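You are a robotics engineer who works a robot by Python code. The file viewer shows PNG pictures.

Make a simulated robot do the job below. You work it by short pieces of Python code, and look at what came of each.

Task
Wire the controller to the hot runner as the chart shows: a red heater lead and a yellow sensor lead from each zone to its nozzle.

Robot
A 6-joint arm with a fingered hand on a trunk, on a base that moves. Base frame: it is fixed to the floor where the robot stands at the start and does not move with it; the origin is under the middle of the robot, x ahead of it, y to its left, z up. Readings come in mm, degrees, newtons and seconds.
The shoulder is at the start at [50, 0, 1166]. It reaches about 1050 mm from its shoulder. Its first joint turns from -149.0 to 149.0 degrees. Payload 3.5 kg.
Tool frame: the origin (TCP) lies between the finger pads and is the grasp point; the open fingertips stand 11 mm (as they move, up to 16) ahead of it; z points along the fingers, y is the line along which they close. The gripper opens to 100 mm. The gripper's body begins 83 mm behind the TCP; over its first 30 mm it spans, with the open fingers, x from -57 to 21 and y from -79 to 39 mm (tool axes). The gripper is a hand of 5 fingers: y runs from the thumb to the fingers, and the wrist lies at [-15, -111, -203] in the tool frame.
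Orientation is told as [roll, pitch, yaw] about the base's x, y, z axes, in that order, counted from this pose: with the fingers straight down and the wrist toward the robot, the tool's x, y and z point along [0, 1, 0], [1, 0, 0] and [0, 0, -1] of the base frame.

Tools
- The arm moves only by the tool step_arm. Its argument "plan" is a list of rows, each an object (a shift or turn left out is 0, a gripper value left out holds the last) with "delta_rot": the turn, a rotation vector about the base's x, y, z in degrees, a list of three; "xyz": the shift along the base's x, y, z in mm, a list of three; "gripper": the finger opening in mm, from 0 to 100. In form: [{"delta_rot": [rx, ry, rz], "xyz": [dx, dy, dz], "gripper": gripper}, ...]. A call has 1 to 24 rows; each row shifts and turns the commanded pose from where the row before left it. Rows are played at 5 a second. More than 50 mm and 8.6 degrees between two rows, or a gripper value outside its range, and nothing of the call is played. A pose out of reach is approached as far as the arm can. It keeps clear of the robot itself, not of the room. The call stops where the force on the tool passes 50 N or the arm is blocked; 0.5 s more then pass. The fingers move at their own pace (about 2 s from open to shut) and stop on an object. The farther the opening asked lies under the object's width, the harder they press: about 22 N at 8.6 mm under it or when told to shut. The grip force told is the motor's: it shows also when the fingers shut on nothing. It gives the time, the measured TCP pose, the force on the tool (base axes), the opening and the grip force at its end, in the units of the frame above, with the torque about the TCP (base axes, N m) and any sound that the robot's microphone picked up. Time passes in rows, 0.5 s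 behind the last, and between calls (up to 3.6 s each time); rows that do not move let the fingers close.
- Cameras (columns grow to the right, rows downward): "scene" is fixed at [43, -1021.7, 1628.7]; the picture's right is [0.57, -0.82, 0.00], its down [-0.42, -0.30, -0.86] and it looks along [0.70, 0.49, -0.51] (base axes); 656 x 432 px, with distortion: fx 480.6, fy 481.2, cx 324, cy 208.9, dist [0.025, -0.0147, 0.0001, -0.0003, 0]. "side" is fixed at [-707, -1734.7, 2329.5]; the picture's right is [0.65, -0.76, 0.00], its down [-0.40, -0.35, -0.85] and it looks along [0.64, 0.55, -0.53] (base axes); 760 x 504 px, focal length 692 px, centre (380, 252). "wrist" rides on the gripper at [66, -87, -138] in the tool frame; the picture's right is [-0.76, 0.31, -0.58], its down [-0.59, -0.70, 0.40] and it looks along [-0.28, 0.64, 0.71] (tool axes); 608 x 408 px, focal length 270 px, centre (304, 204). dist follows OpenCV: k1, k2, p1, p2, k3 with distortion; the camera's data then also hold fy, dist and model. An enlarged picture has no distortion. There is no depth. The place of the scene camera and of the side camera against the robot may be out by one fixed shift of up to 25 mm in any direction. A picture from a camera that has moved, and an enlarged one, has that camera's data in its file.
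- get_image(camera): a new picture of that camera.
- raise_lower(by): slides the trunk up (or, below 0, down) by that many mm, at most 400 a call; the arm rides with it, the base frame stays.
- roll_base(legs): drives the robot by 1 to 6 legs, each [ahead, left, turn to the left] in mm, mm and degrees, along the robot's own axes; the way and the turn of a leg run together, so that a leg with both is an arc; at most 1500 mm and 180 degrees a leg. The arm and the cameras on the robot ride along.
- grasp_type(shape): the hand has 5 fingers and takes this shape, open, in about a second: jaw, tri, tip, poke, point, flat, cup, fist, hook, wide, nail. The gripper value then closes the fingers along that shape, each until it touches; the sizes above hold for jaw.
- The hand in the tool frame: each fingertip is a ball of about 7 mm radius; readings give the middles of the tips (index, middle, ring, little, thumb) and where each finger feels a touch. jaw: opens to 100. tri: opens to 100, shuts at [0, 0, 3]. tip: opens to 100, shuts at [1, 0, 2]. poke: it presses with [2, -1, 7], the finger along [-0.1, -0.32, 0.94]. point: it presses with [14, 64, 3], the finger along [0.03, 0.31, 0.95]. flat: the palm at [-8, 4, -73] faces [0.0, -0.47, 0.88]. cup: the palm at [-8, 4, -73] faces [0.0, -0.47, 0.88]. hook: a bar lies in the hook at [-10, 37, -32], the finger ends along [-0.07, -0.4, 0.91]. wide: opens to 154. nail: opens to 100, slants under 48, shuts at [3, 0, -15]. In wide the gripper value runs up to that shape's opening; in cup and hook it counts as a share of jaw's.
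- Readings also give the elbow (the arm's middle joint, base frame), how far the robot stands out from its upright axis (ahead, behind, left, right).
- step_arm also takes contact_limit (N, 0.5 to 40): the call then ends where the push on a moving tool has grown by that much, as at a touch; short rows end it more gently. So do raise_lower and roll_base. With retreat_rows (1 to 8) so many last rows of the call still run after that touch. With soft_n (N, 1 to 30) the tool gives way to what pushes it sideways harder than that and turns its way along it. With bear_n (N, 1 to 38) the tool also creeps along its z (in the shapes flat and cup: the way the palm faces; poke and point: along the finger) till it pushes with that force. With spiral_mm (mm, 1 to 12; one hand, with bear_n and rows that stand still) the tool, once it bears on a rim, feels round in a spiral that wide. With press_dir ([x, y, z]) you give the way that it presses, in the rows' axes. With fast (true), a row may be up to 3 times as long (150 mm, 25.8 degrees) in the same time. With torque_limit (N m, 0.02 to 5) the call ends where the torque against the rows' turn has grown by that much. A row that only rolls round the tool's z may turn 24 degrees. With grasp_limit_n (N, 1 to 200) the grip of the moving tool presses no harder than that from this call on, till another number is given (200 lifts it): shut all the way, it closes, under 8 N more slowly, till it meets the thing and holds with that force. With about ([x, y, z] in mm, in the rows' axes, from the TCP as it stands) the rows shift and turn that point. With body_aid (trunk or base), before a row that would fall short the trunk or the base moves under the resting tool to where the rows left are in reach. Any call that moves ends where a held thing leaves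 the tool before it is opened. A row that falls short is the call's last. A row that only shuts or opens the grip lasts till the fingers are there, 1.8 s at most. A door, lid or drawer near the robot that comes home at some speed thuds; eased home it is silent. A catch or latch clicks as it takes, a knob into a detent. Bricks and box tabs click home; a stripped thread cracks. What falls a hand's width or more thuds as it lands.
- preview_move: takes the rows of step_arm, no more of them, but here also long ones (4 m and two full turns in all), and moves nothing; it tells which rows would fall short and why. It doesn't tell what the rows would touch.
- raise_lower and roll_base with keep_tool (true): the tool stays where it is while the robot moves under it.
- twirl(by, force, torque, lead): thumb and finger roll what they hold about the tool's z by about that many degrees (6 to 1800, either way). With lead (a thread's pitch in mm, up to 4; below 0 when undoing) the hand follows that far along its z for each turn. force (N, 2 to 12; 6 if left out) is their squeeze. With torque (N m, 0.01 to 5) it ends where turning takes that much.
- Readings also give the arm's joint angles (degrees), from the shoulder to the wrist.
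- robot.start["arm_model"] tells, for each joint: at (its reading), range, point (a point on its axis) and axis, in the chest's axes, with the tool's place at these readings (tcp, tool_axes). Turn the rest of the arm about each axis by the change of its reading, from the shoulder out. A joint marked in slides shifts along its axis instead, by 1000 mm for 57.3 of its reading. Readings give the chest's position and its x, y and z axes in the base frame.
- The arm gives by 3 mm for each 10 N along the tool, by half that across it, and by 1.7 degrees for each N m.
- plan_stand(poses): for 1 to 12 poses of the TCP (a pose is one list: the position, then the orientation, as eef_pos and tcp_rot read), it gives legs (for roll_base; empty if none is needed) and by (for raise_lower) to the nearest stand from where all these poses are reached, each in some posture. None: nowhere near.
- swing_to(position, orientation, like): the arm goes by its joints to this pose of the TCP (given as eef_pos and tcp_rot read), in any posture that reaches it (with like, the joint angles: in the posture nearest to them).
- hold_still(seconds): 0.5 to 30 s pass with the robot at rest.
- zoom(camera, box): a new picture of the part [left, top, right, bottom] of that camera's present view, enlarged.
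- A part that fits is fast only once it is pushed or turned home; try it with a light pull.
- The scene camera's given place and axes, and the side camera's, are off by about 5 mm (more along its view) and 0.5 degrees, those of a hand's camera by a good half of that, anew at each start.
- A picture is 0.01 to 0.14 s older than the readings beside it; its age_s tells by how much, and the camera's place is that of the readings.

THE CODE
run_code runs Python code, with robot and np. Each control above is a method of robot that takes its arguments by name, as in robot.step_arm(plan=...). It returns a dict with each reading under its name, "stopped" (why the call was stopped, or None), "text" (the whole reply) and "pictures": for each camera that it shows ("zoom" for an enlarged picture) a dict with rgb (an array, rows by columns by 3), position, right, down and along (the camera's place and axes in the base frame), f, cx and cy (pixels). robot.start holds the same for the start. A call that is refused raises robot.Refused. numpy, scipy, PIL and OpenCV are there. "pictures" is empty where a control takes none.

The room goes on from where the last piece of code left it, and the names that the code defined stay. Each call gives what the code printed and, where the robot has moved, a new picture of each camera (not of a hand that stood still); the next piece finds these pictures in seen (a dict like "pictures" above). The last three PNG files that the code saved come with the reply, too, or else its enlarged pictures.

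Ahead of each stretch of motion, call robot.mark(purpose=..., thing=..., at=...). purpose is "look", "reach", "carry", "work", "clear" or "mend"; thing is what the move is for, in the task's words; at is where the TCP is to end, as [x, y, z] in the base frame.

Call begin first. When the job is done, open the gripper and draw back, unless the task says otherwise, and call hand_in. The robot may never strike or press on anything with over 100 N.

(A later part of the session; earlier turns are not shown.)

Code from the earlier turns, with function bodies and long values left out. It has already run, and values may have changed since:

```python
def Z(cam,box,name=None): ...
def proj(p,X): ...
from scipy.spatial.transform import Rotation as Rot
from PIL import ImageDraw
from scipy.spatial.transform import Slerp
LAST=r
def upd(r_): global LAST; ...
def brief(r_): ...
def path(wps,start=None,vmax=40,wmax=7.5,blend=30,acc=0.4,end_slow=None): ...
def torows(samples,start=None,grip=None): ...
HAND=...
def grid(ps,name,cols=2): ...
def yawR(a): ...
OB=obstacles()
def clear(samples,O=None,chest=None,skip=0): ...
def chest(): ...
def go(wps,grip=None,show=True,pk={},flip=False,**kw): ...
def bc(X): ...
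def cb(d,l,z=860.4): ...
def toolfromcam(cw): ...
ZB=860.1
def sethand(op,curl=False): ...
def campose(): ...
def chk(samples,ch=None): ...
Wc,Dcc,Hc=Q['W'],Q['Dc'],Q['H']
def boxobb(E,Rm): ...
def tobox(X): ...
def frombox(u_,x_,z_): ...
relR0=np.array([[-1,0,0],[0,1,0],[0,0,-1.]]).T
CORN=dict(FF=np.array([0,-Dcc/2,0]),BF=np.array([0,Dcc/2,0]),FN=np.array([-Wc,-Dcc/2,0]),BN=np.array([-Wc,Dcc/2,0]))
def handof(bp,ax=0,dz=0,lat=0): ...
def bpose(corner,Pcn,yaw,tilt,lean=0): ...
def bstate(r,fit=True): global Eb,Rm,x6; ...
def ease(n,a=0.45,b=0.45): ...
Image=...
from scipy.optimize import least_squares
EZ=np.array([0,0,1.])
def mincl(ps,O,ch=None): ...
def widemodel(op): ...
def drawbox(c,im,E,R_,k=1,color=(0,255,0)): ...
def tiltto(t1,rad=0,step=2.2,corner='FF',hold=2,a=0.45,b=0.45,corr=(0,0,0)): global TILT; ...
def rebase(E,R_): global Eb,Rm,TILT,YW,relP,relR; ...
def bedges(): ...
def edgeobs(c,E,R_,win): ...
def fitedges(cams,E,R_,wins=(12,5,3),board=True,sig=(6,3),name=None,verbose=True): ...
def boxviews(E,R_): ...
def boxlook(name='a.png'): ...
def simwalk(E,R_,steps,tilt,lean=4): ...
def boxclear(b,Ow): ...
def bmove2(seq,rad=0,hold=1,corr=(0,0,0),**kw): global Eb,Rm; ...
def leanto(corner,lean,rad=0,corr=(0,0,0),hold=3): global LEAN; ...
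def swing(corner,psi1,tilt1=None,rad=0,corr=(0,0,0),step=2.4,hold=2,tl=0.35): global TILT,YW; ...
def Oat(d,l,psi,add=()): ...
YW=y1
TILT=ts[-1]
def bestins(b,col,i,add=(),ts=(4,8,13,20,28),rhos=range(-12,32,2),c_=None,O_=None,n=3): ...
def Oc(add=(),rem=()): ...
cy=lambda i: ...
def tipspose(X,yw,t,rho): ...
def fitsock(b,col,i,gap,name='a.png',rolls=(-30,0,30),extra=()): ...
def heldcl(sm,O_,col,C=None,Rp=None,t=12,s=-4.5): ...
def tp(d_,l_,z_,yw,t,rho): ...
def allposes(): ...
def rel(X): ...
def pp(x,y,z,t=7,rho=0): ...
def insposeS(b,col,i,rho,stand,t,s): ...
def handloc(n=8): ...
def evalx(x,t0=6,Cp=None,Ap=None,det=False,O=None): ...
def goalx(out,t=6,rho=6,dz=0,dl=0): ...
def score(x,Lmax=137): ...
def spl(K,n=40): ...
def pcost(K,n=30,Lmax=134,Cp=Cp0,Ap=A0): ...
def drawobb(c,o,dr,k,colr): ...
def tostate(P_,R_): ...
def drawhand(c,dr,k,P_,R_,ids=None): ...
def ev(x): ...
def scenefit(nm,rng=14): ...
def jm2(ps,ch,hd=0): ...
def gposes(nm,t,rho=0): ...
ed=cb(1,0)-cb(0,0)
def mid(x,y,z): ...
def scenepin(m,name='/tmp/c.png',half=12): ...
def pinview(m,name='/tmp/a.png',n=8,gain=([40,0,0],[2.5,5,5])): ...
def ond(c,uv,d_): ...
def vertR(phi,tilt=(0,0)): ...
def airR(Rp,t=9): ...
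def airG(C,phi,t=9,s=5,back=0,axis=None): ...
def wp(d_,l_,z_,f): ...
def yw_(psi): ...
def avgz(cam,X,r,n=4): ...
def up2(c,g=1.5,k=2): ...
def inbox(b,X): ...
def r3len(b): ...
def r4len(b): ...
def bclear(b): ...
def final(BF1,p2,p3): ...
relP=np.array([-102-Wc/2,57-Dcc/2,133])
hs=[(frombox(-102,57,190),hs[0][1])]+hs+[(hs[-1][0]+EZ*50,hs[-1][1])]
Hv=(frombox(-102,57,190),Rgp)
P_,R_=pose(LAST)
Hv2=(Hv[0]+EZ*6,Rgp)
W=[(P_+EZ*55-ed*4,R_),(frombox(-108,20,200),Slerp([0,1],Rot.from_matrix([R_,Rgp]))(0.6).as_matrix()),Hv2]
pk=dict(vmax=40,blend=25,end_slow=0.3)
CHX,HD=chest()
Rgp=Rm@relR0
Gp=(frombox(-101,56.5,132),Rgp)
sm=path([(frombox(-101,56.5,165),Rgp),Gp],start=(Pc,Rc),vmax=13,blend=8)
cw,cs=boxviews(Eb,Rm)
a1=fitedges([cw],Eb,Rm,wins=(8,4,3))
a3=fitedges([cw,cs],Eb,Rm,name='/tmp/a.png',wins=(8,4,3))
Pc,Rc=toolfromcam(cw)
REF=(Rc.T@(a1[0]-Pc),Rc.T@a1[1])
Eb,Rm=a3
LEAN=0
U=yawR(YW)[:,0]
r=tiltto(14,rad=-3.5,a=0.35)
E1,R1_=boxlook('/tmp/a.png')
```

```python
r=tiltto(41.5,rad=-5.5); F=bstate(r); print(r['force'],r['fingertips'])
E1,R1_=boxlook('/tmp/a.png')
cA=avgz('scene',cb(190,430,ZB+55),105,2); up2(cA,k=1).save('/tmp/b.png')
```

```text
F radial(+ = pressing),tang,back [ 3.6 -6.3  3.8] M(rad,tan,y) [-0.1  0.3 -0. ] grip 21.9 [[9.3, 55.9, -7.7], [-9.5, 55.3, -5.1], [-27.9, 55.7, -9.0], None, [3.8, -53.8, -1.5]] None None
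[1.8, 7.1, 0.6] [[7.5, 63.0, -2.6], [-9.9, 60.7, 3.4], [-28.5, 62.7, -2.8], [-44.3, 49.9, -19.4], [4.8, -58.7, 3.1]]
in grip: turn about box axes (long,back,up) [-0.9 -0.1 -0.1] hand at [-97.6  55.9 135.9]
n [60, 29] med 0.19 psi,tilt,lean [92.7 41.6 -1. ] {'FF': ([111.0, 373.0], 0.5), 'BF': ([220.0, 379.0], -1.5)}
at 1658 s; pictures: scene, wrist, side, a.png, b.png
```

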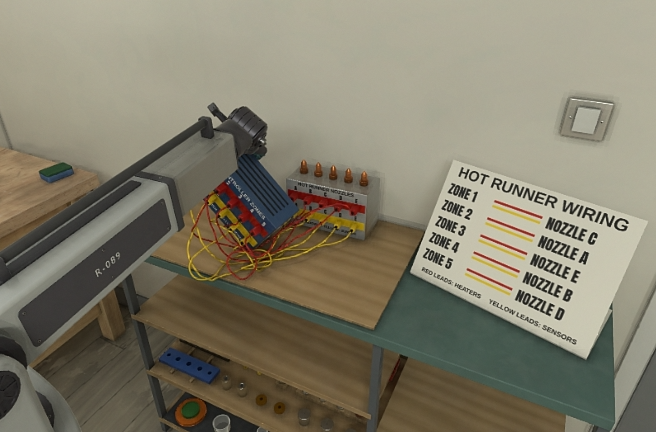

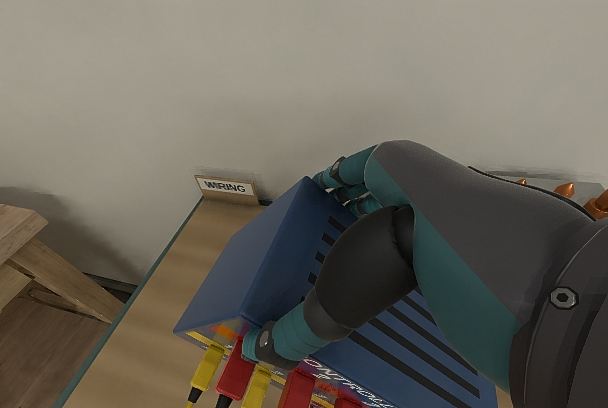

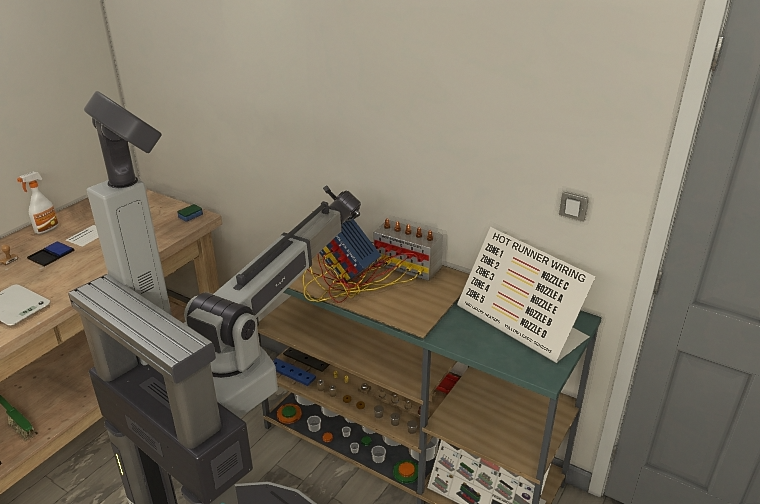

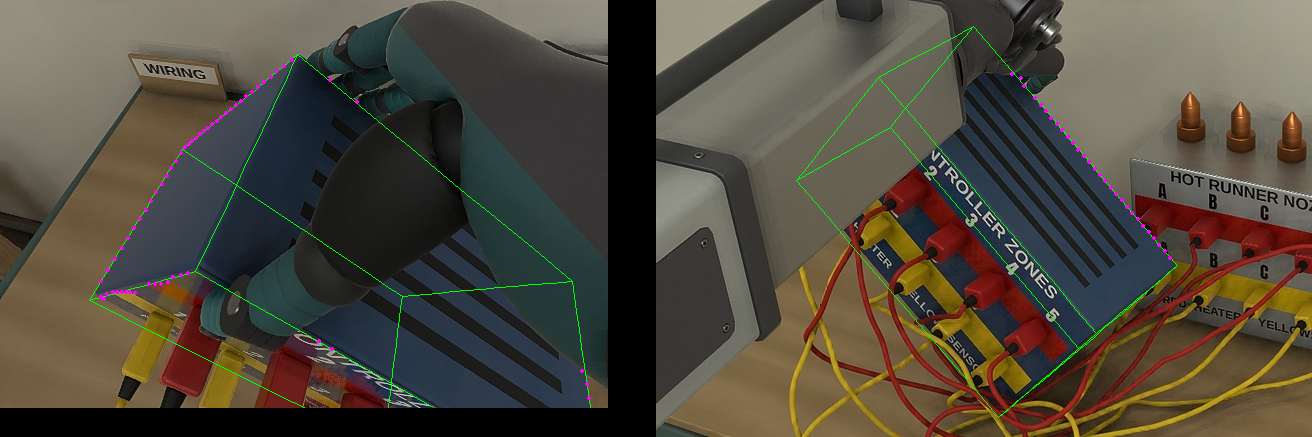

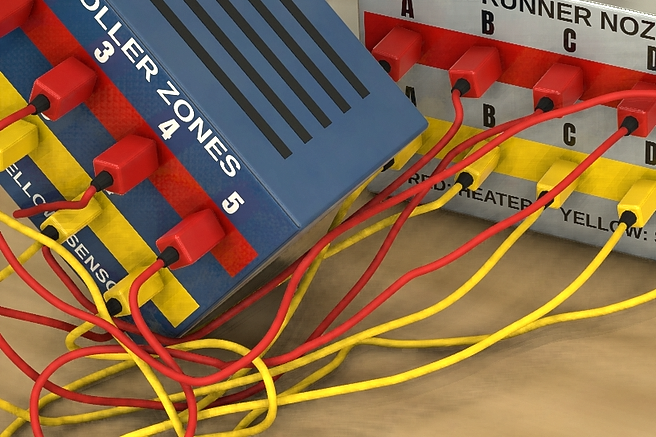

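```python
def rebase2(E,R_,corner,lean=0):
    global LEAN
    yw=np.degrees(np.arctan2(R_[1,1],R_[0,1]))-90; Pp=E+R_@CORN[corner]; Pp[2]=860.2
    if lean==0: tl=np.degrees(np.arctan2(-R_[2,0],R_[2,2]))
    b=bpose(corner,Pp,yw,tl,0); rebase(*b); LEAN=0
rebase2(E1,R1_,'FF')
r=leanto('FF',4.3,rad=-0.5,hold=1); F=bstate(r)
r=swing('FF',104,rad=-0.3,hold=2); F=bstate(r)
E1,R1_=boxlook('/tmp/a.png')
cA=avgz('scene',cb(190,430,ZB+55),105,2); up2(cA,k=1).save('/tmp/b.png')
```

```text
psi 92.7 tilt 41.6 rel [-216.1    6.   135.6]
F radial(+ = pressing),tang,back [ 1.7 -7.   5.6] M(rad,tan,y) [0.2 0.1 0. ] grip 21.7 [[8.9, 55.3, -8.7], [-10.2, 55.6, -6.2], [-28.1, 56.8, -8.1], None, [2.8, -54.6, -0.3]] None None
F radial(+ = pressing),tang,back [ 1.1 -7.7  5.9] M(rad,tan,y) [0.5 0.2 0. ] grip 22.7 [[8.8, 55.6, -7.2], [-10.7, 56.1, -4.7], [-27.4, 55.4, -7.3], None, [3.8, -54.7, -0.2]] None None
in grip: turn about box axes (long,back,up) [-1.1  0.1  0.2] hand at [-97.3  55.5 136.7]
n [64, 35] med 0.2 psi,tilt,lean [102.7  42.2   2.9] {'FF': ([113.0, 370.0], -0.9), 'BF': ([219.0, 394.0], 4.6)}
at 1662 s; pictures: scene, wrist, side, a.png, b.png
```

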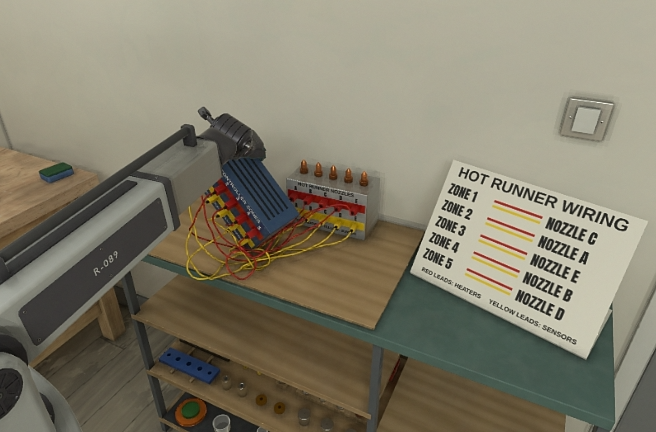

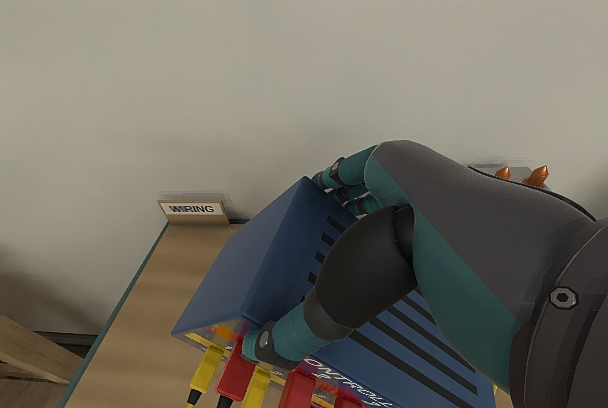

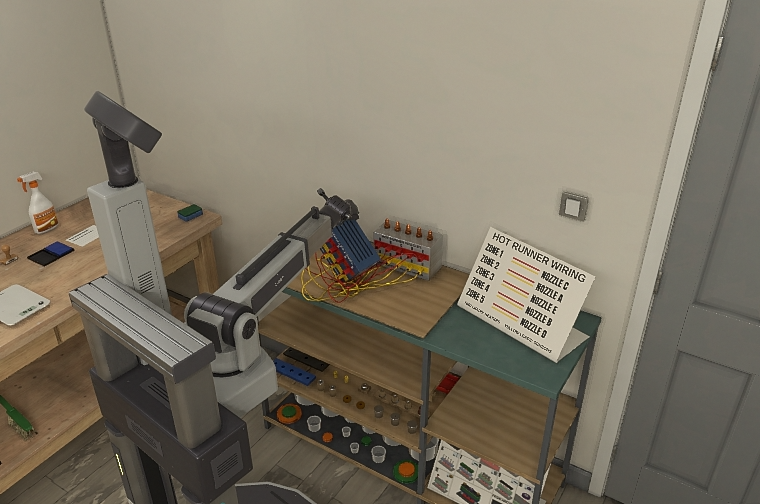

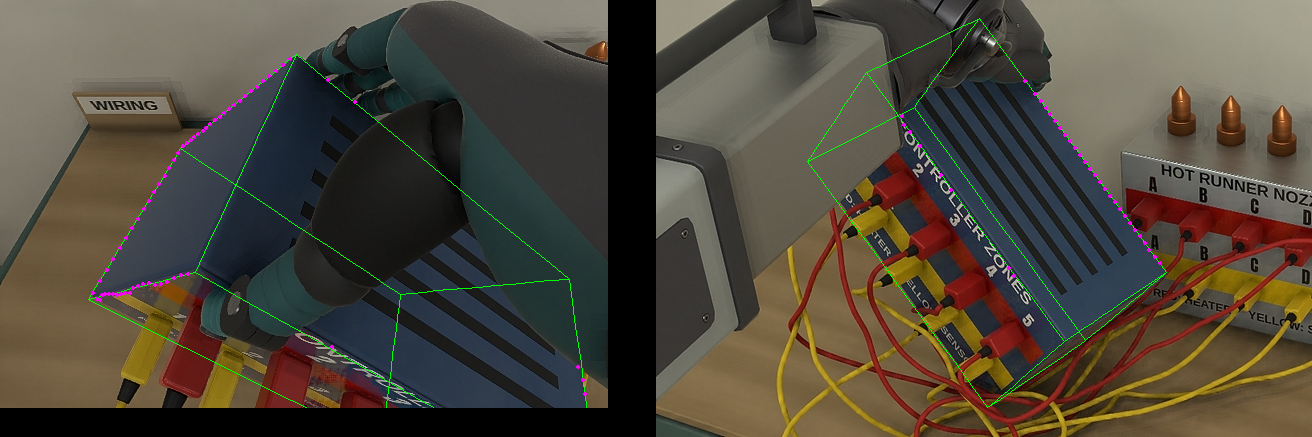

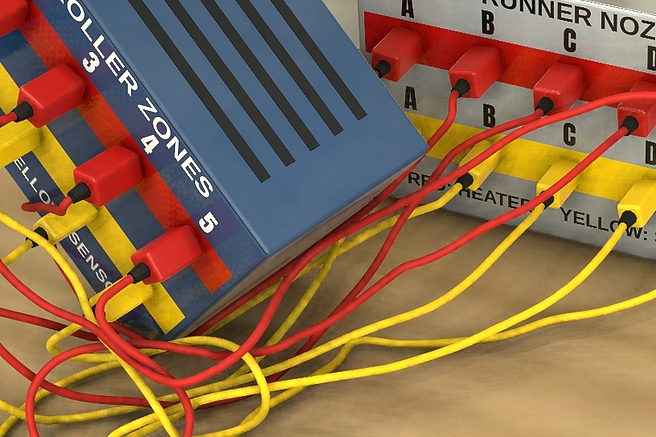

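```python
r=swing('FF',113,rad=-0.8,hold=2,tl=0.3); F=bstate(r)
E1,R1_=boxlook('/tmp/a.png')
cA=avgz('scene',cb(190,430,ZB+55),105,2); up2(cA,k=1).save('/tmp/b.png')
```

```text
F radial(+ = pressing),tang,back [ 0.2 -7.6  6.4] M(rad,tan,y) [0.4 0.1 0. ] grip 22.4 [[9.0, 57.8, -2.5], [-9.8, 57.0, -1.7], [-27.5, 56.6, -2.8], None, [5.9, -53.3, 2.6]] stopped in row 4: the torque grew by the amount asked; the commanded pose is now the measured one None
Traceback (most recent call last):
  File "code799", line 1, in <module>
    r=swing('FF',113,rad=-0.8,hold=2,tl=0.3); F=bstate(r)
  File "code559", line 24, in swing
    r=bmove2(seq,rad=rad,hold=hold,corr=corr,**({'torque_limit':tl} if tl else {})); YW,TILT=y1,t1; return r
  File "code559", line 9, in bmove2
    if r['stopped']: bstate(r); raise RuntimeError(r['stopped'])
                                ^^^^^^^^^^^^^^^^^^^^^^^^^^^^^^^^
RuntimeError: stopped in row 4: the torque grew by the amount asked; the commanded pose is now the measured one
at 1664 s; pictures: scene, wrist, side
```

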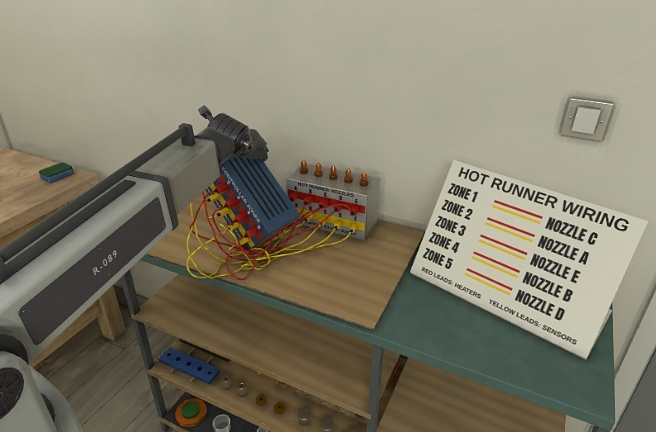

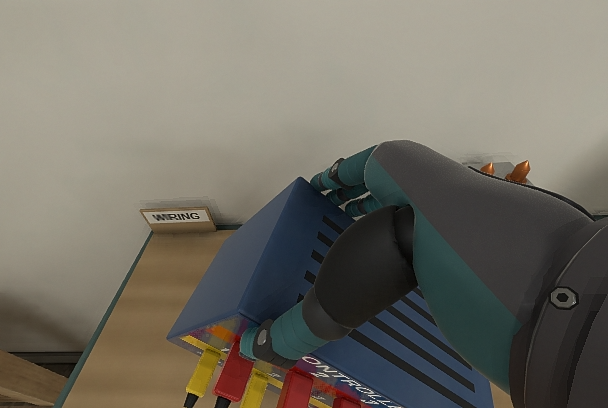

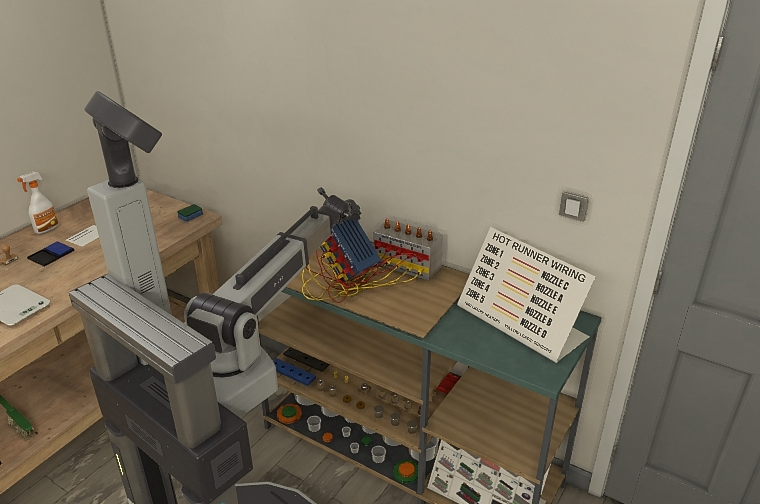

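```python
Eb0,Rm0=Eb,Rm
Pc,Rc,Pn,Rn=campose(); Eb,Rm=Pc+Rc@REF[0],Rc@REF[1]
E1,R1_=boxlook('/tmp/a.png')
Pc,Rc,Pn,Rn=campose(); print([None if t is None else (R1_.T@(Pc+Rc@np.array(t)-E1)+[Wc/2,Dcc/2,0]).round(1) for t in LAST['touch']]); print([(R1_.T@(Pc+Rc@np.array(t)-E1)+[Wc/2,Dcc/2,0]).round(1) for t in LAST['fingertips']])
cA=avgz('scene',cb(190,430,ZB+55),105,2); up2(cA,k=1).save('/tmp/b.png')
w0=robot.get_image(camera='wrist')['pictures']['wrist']; a=Z('wrist',[280,130,420,224]); b=Z('wrist',[200,290,340,384]); grid([np.array(up2(a,1.8,1)),np.array(up2(b,1.8,1))],'/tmp/c.png')
print(r3len((E1,R1_)))
```

```text
in grip: turn about box axes (long,back,up) [-0.2 -1.   0.3] hand at [-92.9  62.7 134.4]
n [58, 51] med 0.28 psi,tilt,lean [106.8  41.1   3.1] {'FF': ([110.0, 372.0], 6.4), 'BF': ([214.0, 404.0], 12.3)}
[array([-101.6,  121.2,  133. ]), array([-82.9, 120.4, 132. ]), array([-65.1, 119.9, 133. ]), None, array([-98.8,  10.1, 127.5])]
[array([-101.2,  124.9,  132.5]), array([-82.8, 124.1, 127. ]), array([-64.1, 126. , 133. ]), array([-48.3, 113.1, 149.5]), array([-98.9,   5.5, 126.8])]
272.8170842191546
at 1664 s; pictures: a.png, b.png, c.png
```

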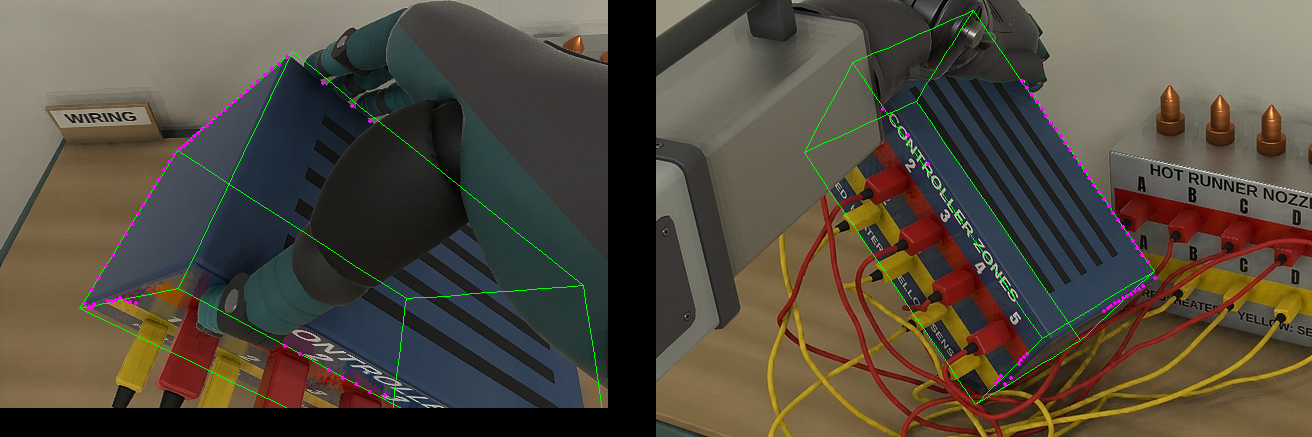

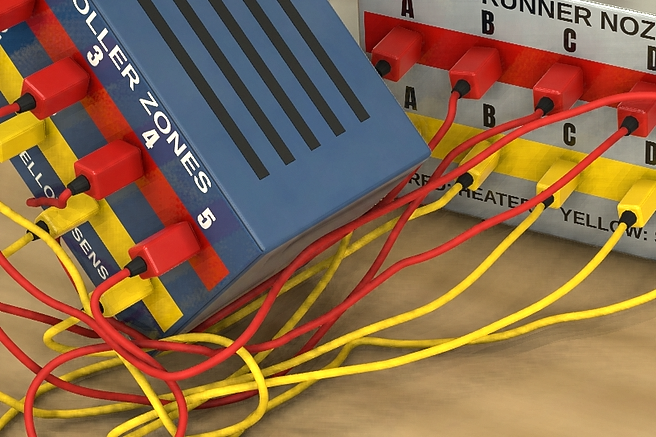

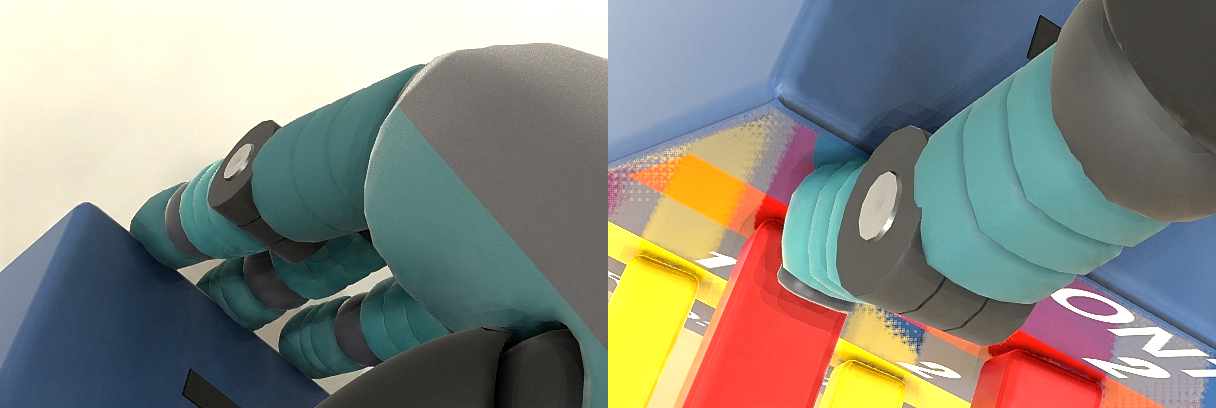

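```python
def boxlook2(name='/tmp/a.png',starts=((0,0,0),(4,0,4),(4,-3,7),(7,0,8)),verbose=True,board=True):
    Pc,Rc,Pn,Rn=campose(); Eg,Rg=Pc+Rc@REF[0],Rc@REF[1]; cw,cs=boxviews(Eg,Rg); Pc,Rc=toolfromcam(cw)
    T=[(k,Pc+Rc@np.array(t)) for k,t in enumerate(LAST.get('touch') or []) if t is not None and k!=3]
    c0=np.array([-Wc/2,0,Hc/2]); Cn=np.array(list(CORN.values())+[v+[0,0,Hc] for v in CORN.values()]); res=[]
    for s0 in starts:
        E,R_=Eg-Rg@np.array(s0,float),Rg; x=np.zeros(6)
        def P_(x): R2=Rot.from_rotvec(np.radians(x[3:])).as_matrix()@R_; return E+R_@c0+x[:3]-R2@c0,R2
        for w in (10,6,3):
            E2,R2=P_(x); ob=[edgeobs(c,E2,R2,w) for c in (cw,cs)]
            ob=[(c,np.array([o[0] for o in o_]),np.array([o[1] for o in o_]),np.array([o[2] for o in o_])) for c,o_ in zip((cw,cs),ob) if len(o_)]
            def f(x):
                E2,R2=P_(x); return np.concatenate([((proj(c,E2+B@R2.T)-U)*N).sum(1)*np.linalg.norm(E2+B@R2.T-c['position'],axis=1)/c['f']/0.6 for c,B,N,U in ob])
            def g(x):
                E2,R2=P_(x); e=f(x); e=np.sign(e)*1.5*np.sqrt(np.log1p((e/1.5)**2))
                tt=[((R2.T@(X-E2))[1]-(-Dcc/2 if k==4 else Dcc/2))/0.6 for k,X in T]
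                return np.r_[e,tt,x[:3]/6,x[3:]/3,[((E2+Cn@R2.T)[:,2].min()-860.2)/0.6] if board else []]
            s=least_squares(g,x); x=s.x
        res.append((s.cost-0.6*sum(len(o[1]) for o in ob),P_(x),ob,s.cost))
    _,(E2,R2),ob,cost=min(res,key=lambda t:t[0]); tb=lambda X:(R2.T@(X-E2)+[Wc/2,Dcc/2,0]).round(1).tolist()
    if verbose:
        print('scores',[round(t[0]) for t in res],'n',[len(o[1]) for o in ob],'psi,tilt,lean',np.round([98.65-np.degrees(np.arctan2(R2[1,1],R2[0,1])),np.degrees(np.arctan2(-R2[2,0],R2[2,2])),np.degrees(np.arcsin(R2[2,1]))],1),{k:(bc(E2+R2@CORN[k]).round().tolist(),round(float((E2+R2@CORN[k])[2]-ZB),1)) for k in ('FF','BF')})
        print('hand',tb(Pc),'turn',np.degrees(Rot.from_matrix(Rg.T@R2).as_rotvec()).round(1),'touch',[tb(X) for k,X in T],'tips z',[tb(Pc+Rc@np.array(t))[2] for t in LAST['fingertips']])
    if name:
        ims=[]
        for c,B,N,U in ob:
            im=Image.fromarray(np.asarray(c['rgb'])); drawbox(c,im,E2,R2); dr=ImageDraw.Draw(im)
            for u,v in U: dr.ellipse([u-1.5,v-1.5,u+1.5,v+1.5],fill=(255,0,255))
            ims.append(np.array(im))
        grid(ims,name)
    return E2,R2
E1,R1_=boxlook2(); print(r3len((E1,R1_)))
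```

```text
scores [23, 7, 6, -10] n [58, 30] psi,tilt,lean [103.4  41.8  -0.4] {'FF': ([110.0, 369.0], 0.4), 'BF': ([216.0, 394.0], -0.3)}
hand [-95.7, 53.5, 139.2] turn [-5.2  0.   0.3] touch [[-104.3, 111.0, 146.7], [-85.5, 110.1, 146.0], [-67.8, 109.5, 147.2], [-101.9, 0.7, 131.8]] tips z [146.6, 141.2, 147.7, 163.2, 130.7]
274.4398814932795
at 1664 s; pictures: a.png
```

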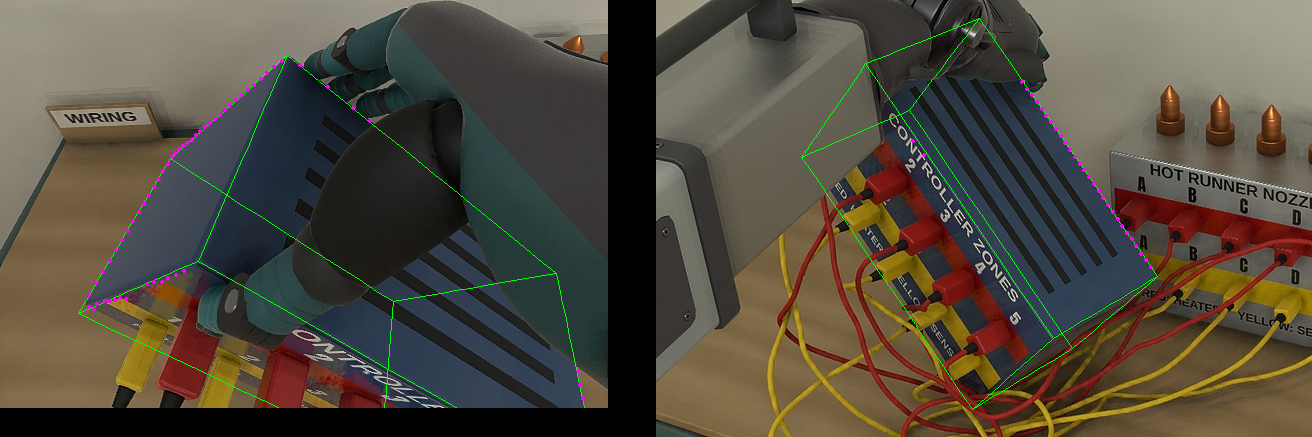

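```python
rebase2(E1,R1_,'BF'); Pc,Rc,Pn,Rn=campose(); REF=(Rc.T@(E1-Pc),Rc.T@R1_)
BF1=Eb+Rm@CORN['BF']; print(bc(BF1))
for p2 in (85,70,62,55,50,46,43):
    print(p2,[(l,max([t for t in range(10,50) if bclear(bpose('BF',BF1,yw_(p2),t,-l))[0]>=6] or [0])) for l in (2,4,6)],'r4',round(r4len(bpose('BF',BF1,yw_(p2),0,0))),round(r4len(bpose('BF',BF1,yw_(p2),25,-3))))
for p2,p3 in ((46,32),(45,32),(44,32),(43,32),(42,32)):
    b,c,e=final(BF1,p2,p3); print(p2,p3,c.round(),round(e),round(r4len(b)),bclear(b))
r=leanto('BF',4.6,rad=-2.0,hold=2); F=bstate(r)
E1,R1_=boxlook2(starts=((0,0,0),(0,2,0),(0,-2,2)))
```

```text
psi 103.4 tilt 41.8 rel [-214.7    0.6  139.1]
[216.  393.9]
85 [(2, 49), (4, 49), (6, 49)] r4 123 109
70 [(2, 49), (4, 49), (6, 35)] r4 126 112
62 [(2, 34), (4, 34), (6, 34)] r4 127 113
55 [(2, 34), (4, 34), (6, 22)] r4 128 114
50 [(2, 34), (4, 22), (6, 20)] r4 129 115
46 [(2, 23), (4, 21), (6, 19)] r4 129 115
43 [(2, 22), (4, 20), (6, 19)] r4 129 115
46 32 [123. 332.] 25 147 (37.8, 'hr0b')
45 32 [120. 335.] 29 145 (38.8, 'hr0b')
44 32 [117. 338.] 32 143 (39.7, 'hr0b')
43 32 [114. 341.] 36 141 (40.5, 'hr0b')
42 32 [111. 344.] 40 140 (41.2, 'hr0b')
F radial(+ = pressing),tang,back [-3.2 -7.5 -4.7] M(rad,tan,y) [-0.   0.4 -0. ] grip 22.1 [[7.5, 55.9, -2.8], [-10.7, 56.6, -1.0], [-27.8, 56.4, -2.2], None, [3.7, -54.8, 1.2]] None None
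scores [5, 8, 5] n [61, 35] psi,tilt,lean [103.9  42.   -3. ] {'FF': ([111.0, 370.0], 2.8), 'BF': ([216.0, 396.0], -2.8)}
hand [-96.9, 55.1, 138.9] turn [0.8 0.1 1.2] touch [[-103.0, 110.8, 145.9], [-84.8, 111.1, 144.3], [-67.7, 110.4, 145.6], [-102.1, 0.6, 133.5]] tips z [145.3, 140.2, 147.0, 162.4, 131.8]
at 1666 s; pictures: scene, wrist, side, a.png
```

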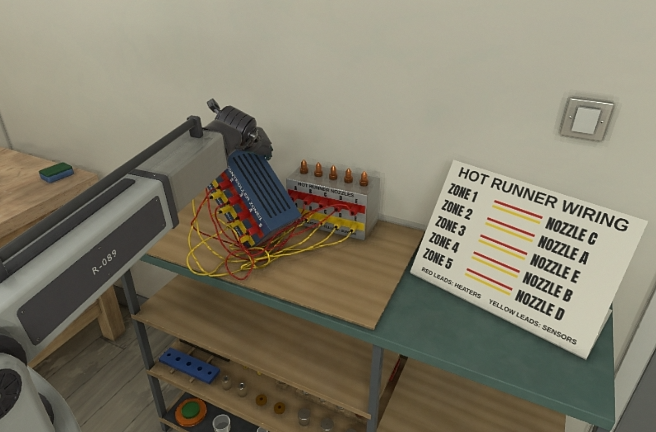

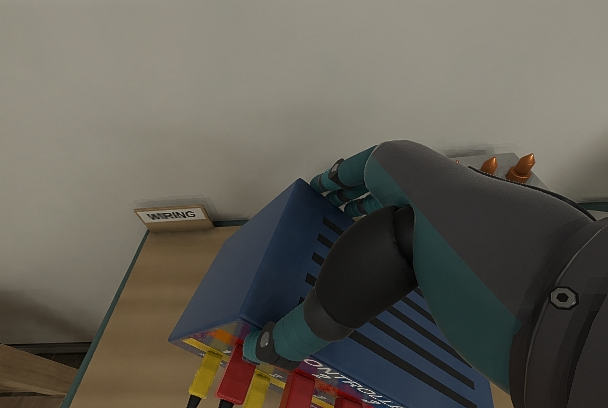

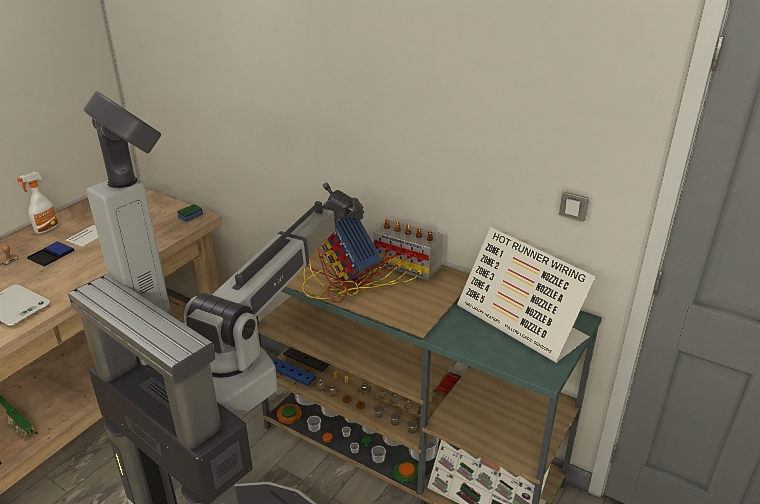

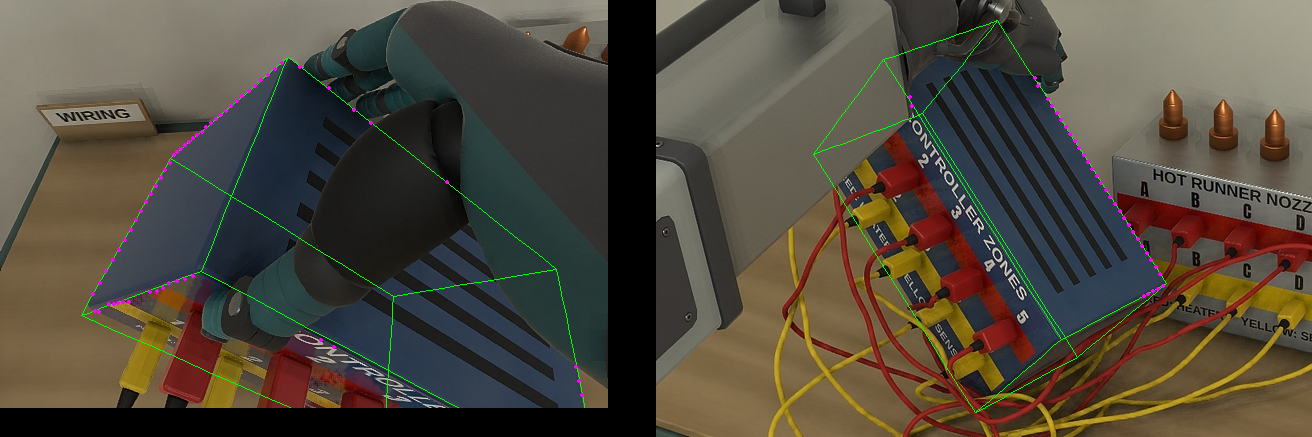

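```python
r=swing('BF',88,rad=-3.5,hold=2,tl=0.7); F=bstate(r)
E1,R1_=boxlook2(starts=((0,0,0),(0,2,0),(0,-2,2)))
cA=avgz('scene',cb(170,440,ZB+45),125,2); up2(cA,k=1).save('/tmp/b.png')
```

```text
F radial(+ = pressing),tang,back [ 1.5 -8.1 -2. ] M(rad,tan,y) [-0.4  0.1  0. ] grip 21.8 [[8.9, 56.5, -3.3], [-10.1, 55.6, -0.7], [-28.1, 55.1, -3.9], None, [5.7, -54.4, 0.4]] stopped in row 5: the torque grew by the amount asked; the commanded pose is now the measured one None
Traceback (most recent call last):
  File "code803", line 1, in <module>
    r=swing('BF',88,rad=-3.5,hold=2,tl=0.7); F=bstate(r)
  File "code559", line 24, in swing
    r=bmove2(seq,rad=rad,hold=hold,corr=corr,**({'torque_limit':tl} if tl else {})); YW,TILT=y1,t1; return r
  File "code559", line 9, in bmove2
    if r['stopped']: bstate(r); raise RuntimeError(r['stopped'])
                                ^^^^^^^^^^^^^^^^^^^^^^^^^^^^^^^^
RuntimeError: stopped in row 5: the torque grew by the amount asked; the commanded pose is now the measured one
at 1668 s; pictures: scene, wrist, side
```

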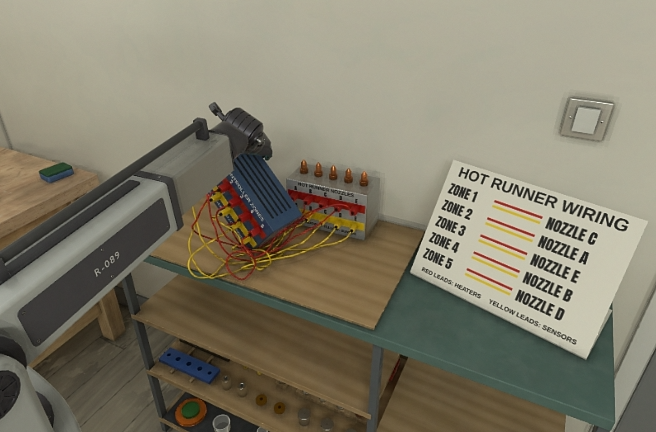

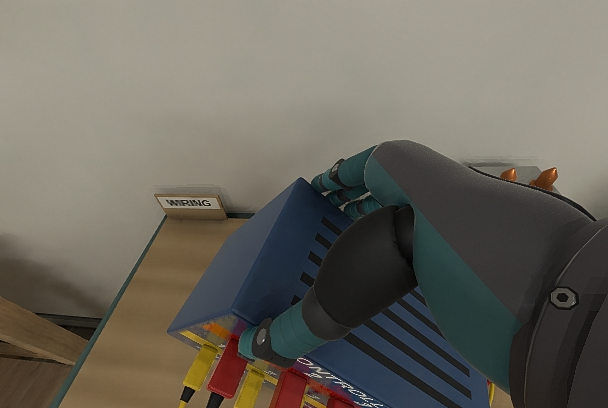

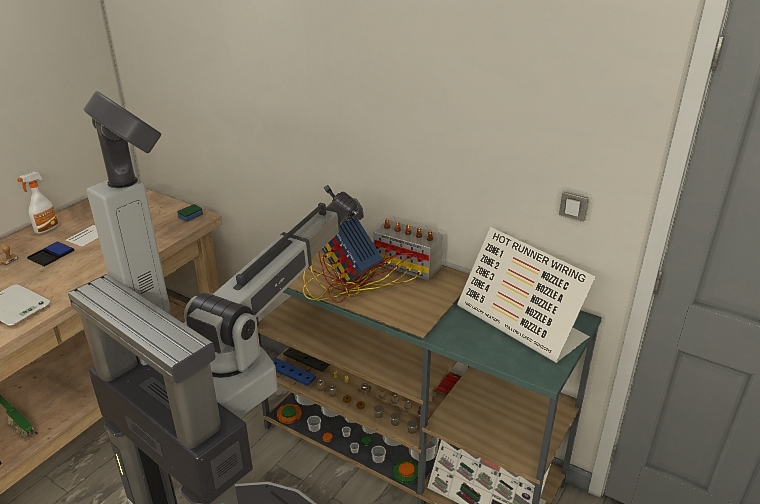

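```python
E1,R1_=boxlook2(starts=((0,0,0),(0,2,0),(0,-2,2),(2,3,2)))
cA=avgz('scene',cb(130,400,ZB+25),75,3); up2(cA,g=1.8,k=2).save('/tmp/b.png'); print(LAST['force'],LAST['moment'],LAST['tcp_rot'])
cB=avgz('side',cb(130,400,ZB+25),85,3); up2(cB,g=1.8,k=1).save('/tmp/c.png')
```

```text
scores [-4, -1, -5, -3] n [59, 29] psi,tilt,lean [100.8  41.6  -2.4] {'FF': ([108.0, 375.0], 2.8), 'BF': ([215.0, 396.0], -1.7)}
hand [-94.8, 54.8, 141.1] turn [ 2.4  0.1 -1.4] touch [[-104.8, 110.9, 147.0], [-85.7, 110.5, 144.5], [-67.7, 110.2, 147.8], [-99.5, 0.4, 138.0]] tips z [146.0, 140.6, 146.2, 163.2, 135.0]
[-1.4, 8.4, -0.5] [-0.05, -0.25, -0.37] [41.2, -0.4, -3.2]
at 1668 s; pictures: a.png, b.png, c.png
```

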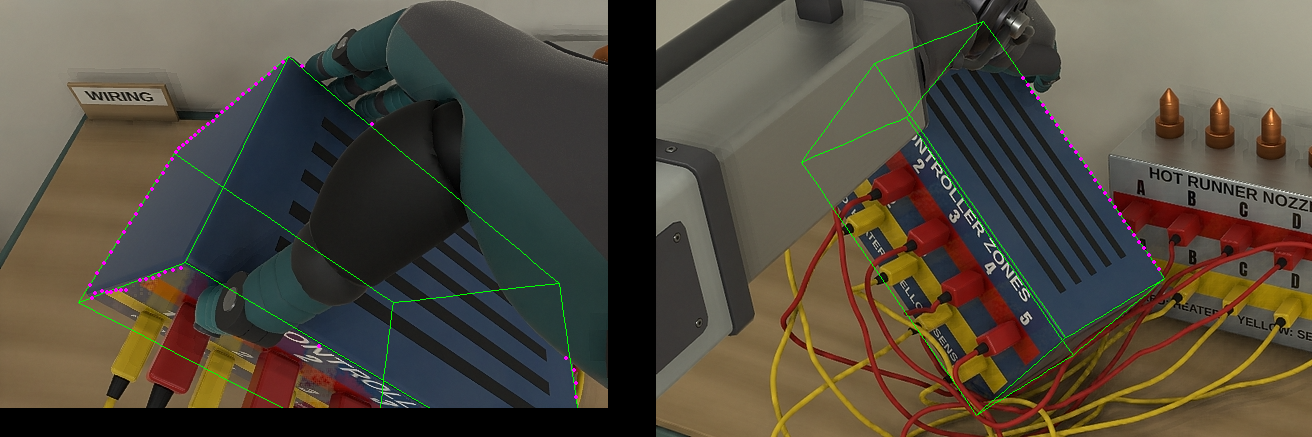

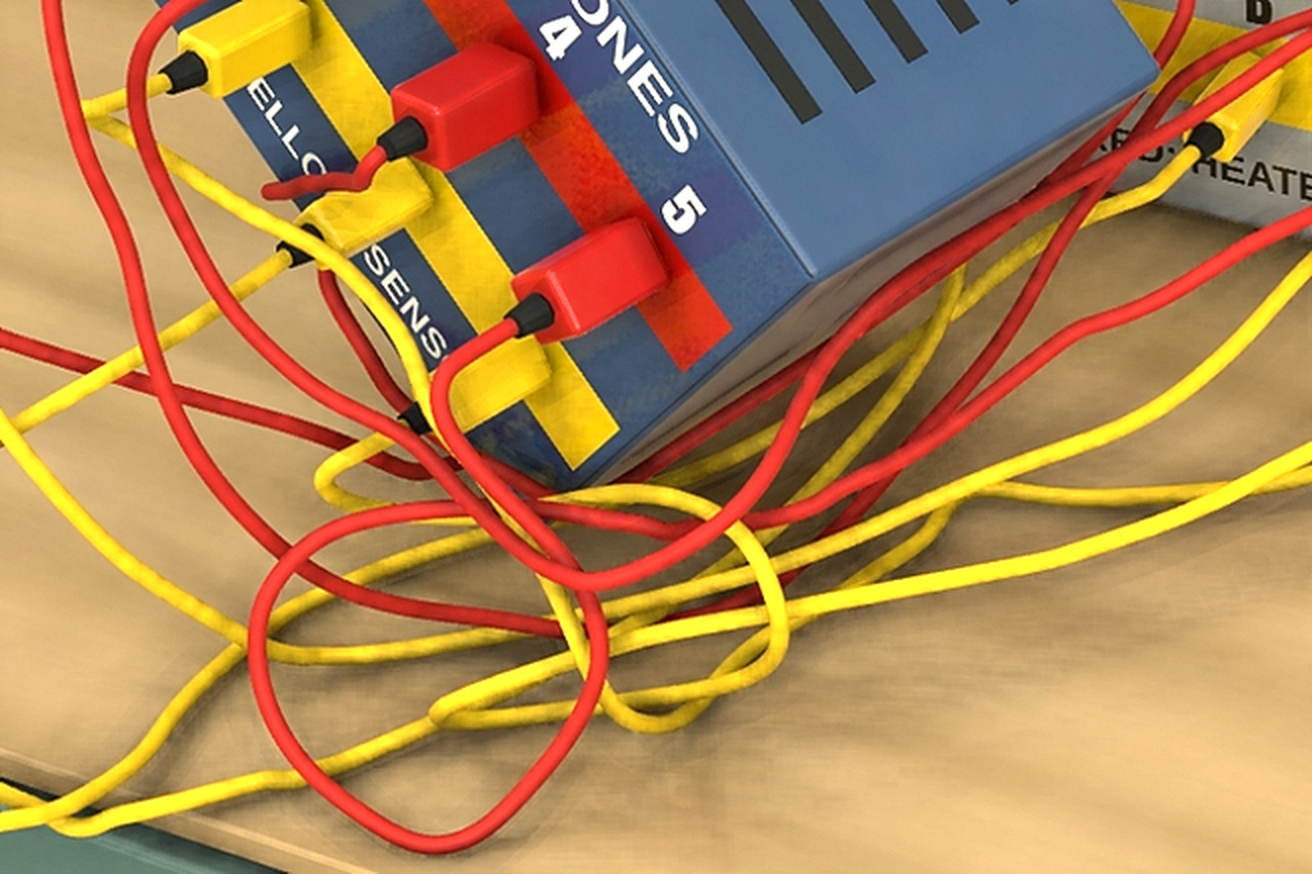

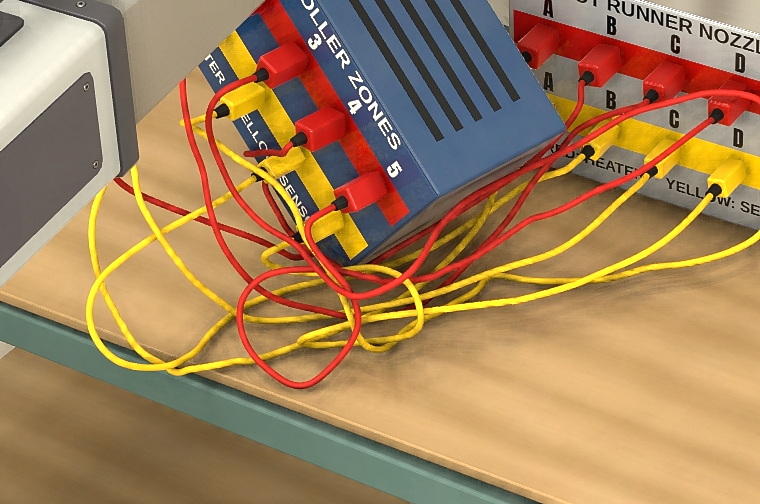

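```python
rebase(E1,R1_); LEAN=float(np.degrees(np.arcsin(R1_[2,1]))); Pp=Eb+Rm@CORN['BF']
ts=TILT+(1.5-TILT)*ease(19,0.45,0.4); ln=np.interp(ts,[1.5,8,25,TILT],[-2.0,-3.2,-3.4,LEAN])
seq=[bpose('BF',Pp,YW,t,l) for t,l in zip(ts,ln)]; u=np.array([relP[0],0,relP[2]]); u/=np.linalg.norm(u)
rd=np.interp(ts,[1.5,14,30,TILT],[3.0,1.5,-0.5,0]); sm=[(handof(b)[0]+b[1]@u*a,handof(b)[1]) for b,a in zip(seq,rd)]; assert not chk(sm)
robot.mark(purpose='mend',thing='controller (set it down for a deeper grip after the slip)',at=[float(x) for x in sm[-1][0]])
r=upd(robot.step_arm(plan=torows(sm,start=handof((Eb,Rm))))); Eb,Rm=seq[-1]; TILT=1.5; LEAN=-2.0; F=bstate(r); print(r['force'],r['grip_width'])
E1,R1_=boxlook2(starts=((0,0,0),(4,0,4),(4,-3,7)))
```

```text
psi 100.8 tilt 41.6 rel [-213.9    0.3  141.1]
F radial(+ = pressing),tang,back [-1.7 -9.7  1.1] M(rad,tan,y) [-0.1  0.1  0. ] grip 22.3 [[7.9, 55.8, -1.2], [-9.6, 56.3, 0.1], [-27.1, 56.1, -2.6], None, [4.6, -53.5, 1.3]] None None
[0.9, 4.1, -9.0] 101.2
scores [-2, -4, -2] n [61, 74] psi,tilt,lean [100.5  -0.3  -1.8] {'FF': ([110.0, 380.0], 2.9), 'BF': ([217.0, 399.0], -0.5)}
hand [-94.5, 54.6, 142.2] turn [ 3.  -1.9 -1.4] touch [[-103.3, 110.2, 145.7], [-85.9, 111.0, 143.9], [-68.3, 111.1, 146.1], [-98.2, 1.1, 139.1]] tips z [146.7, 141.1, 145.9, 162.2, 137.8]
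at 1672 s; pictures: scene, wrist, side, a.png
```

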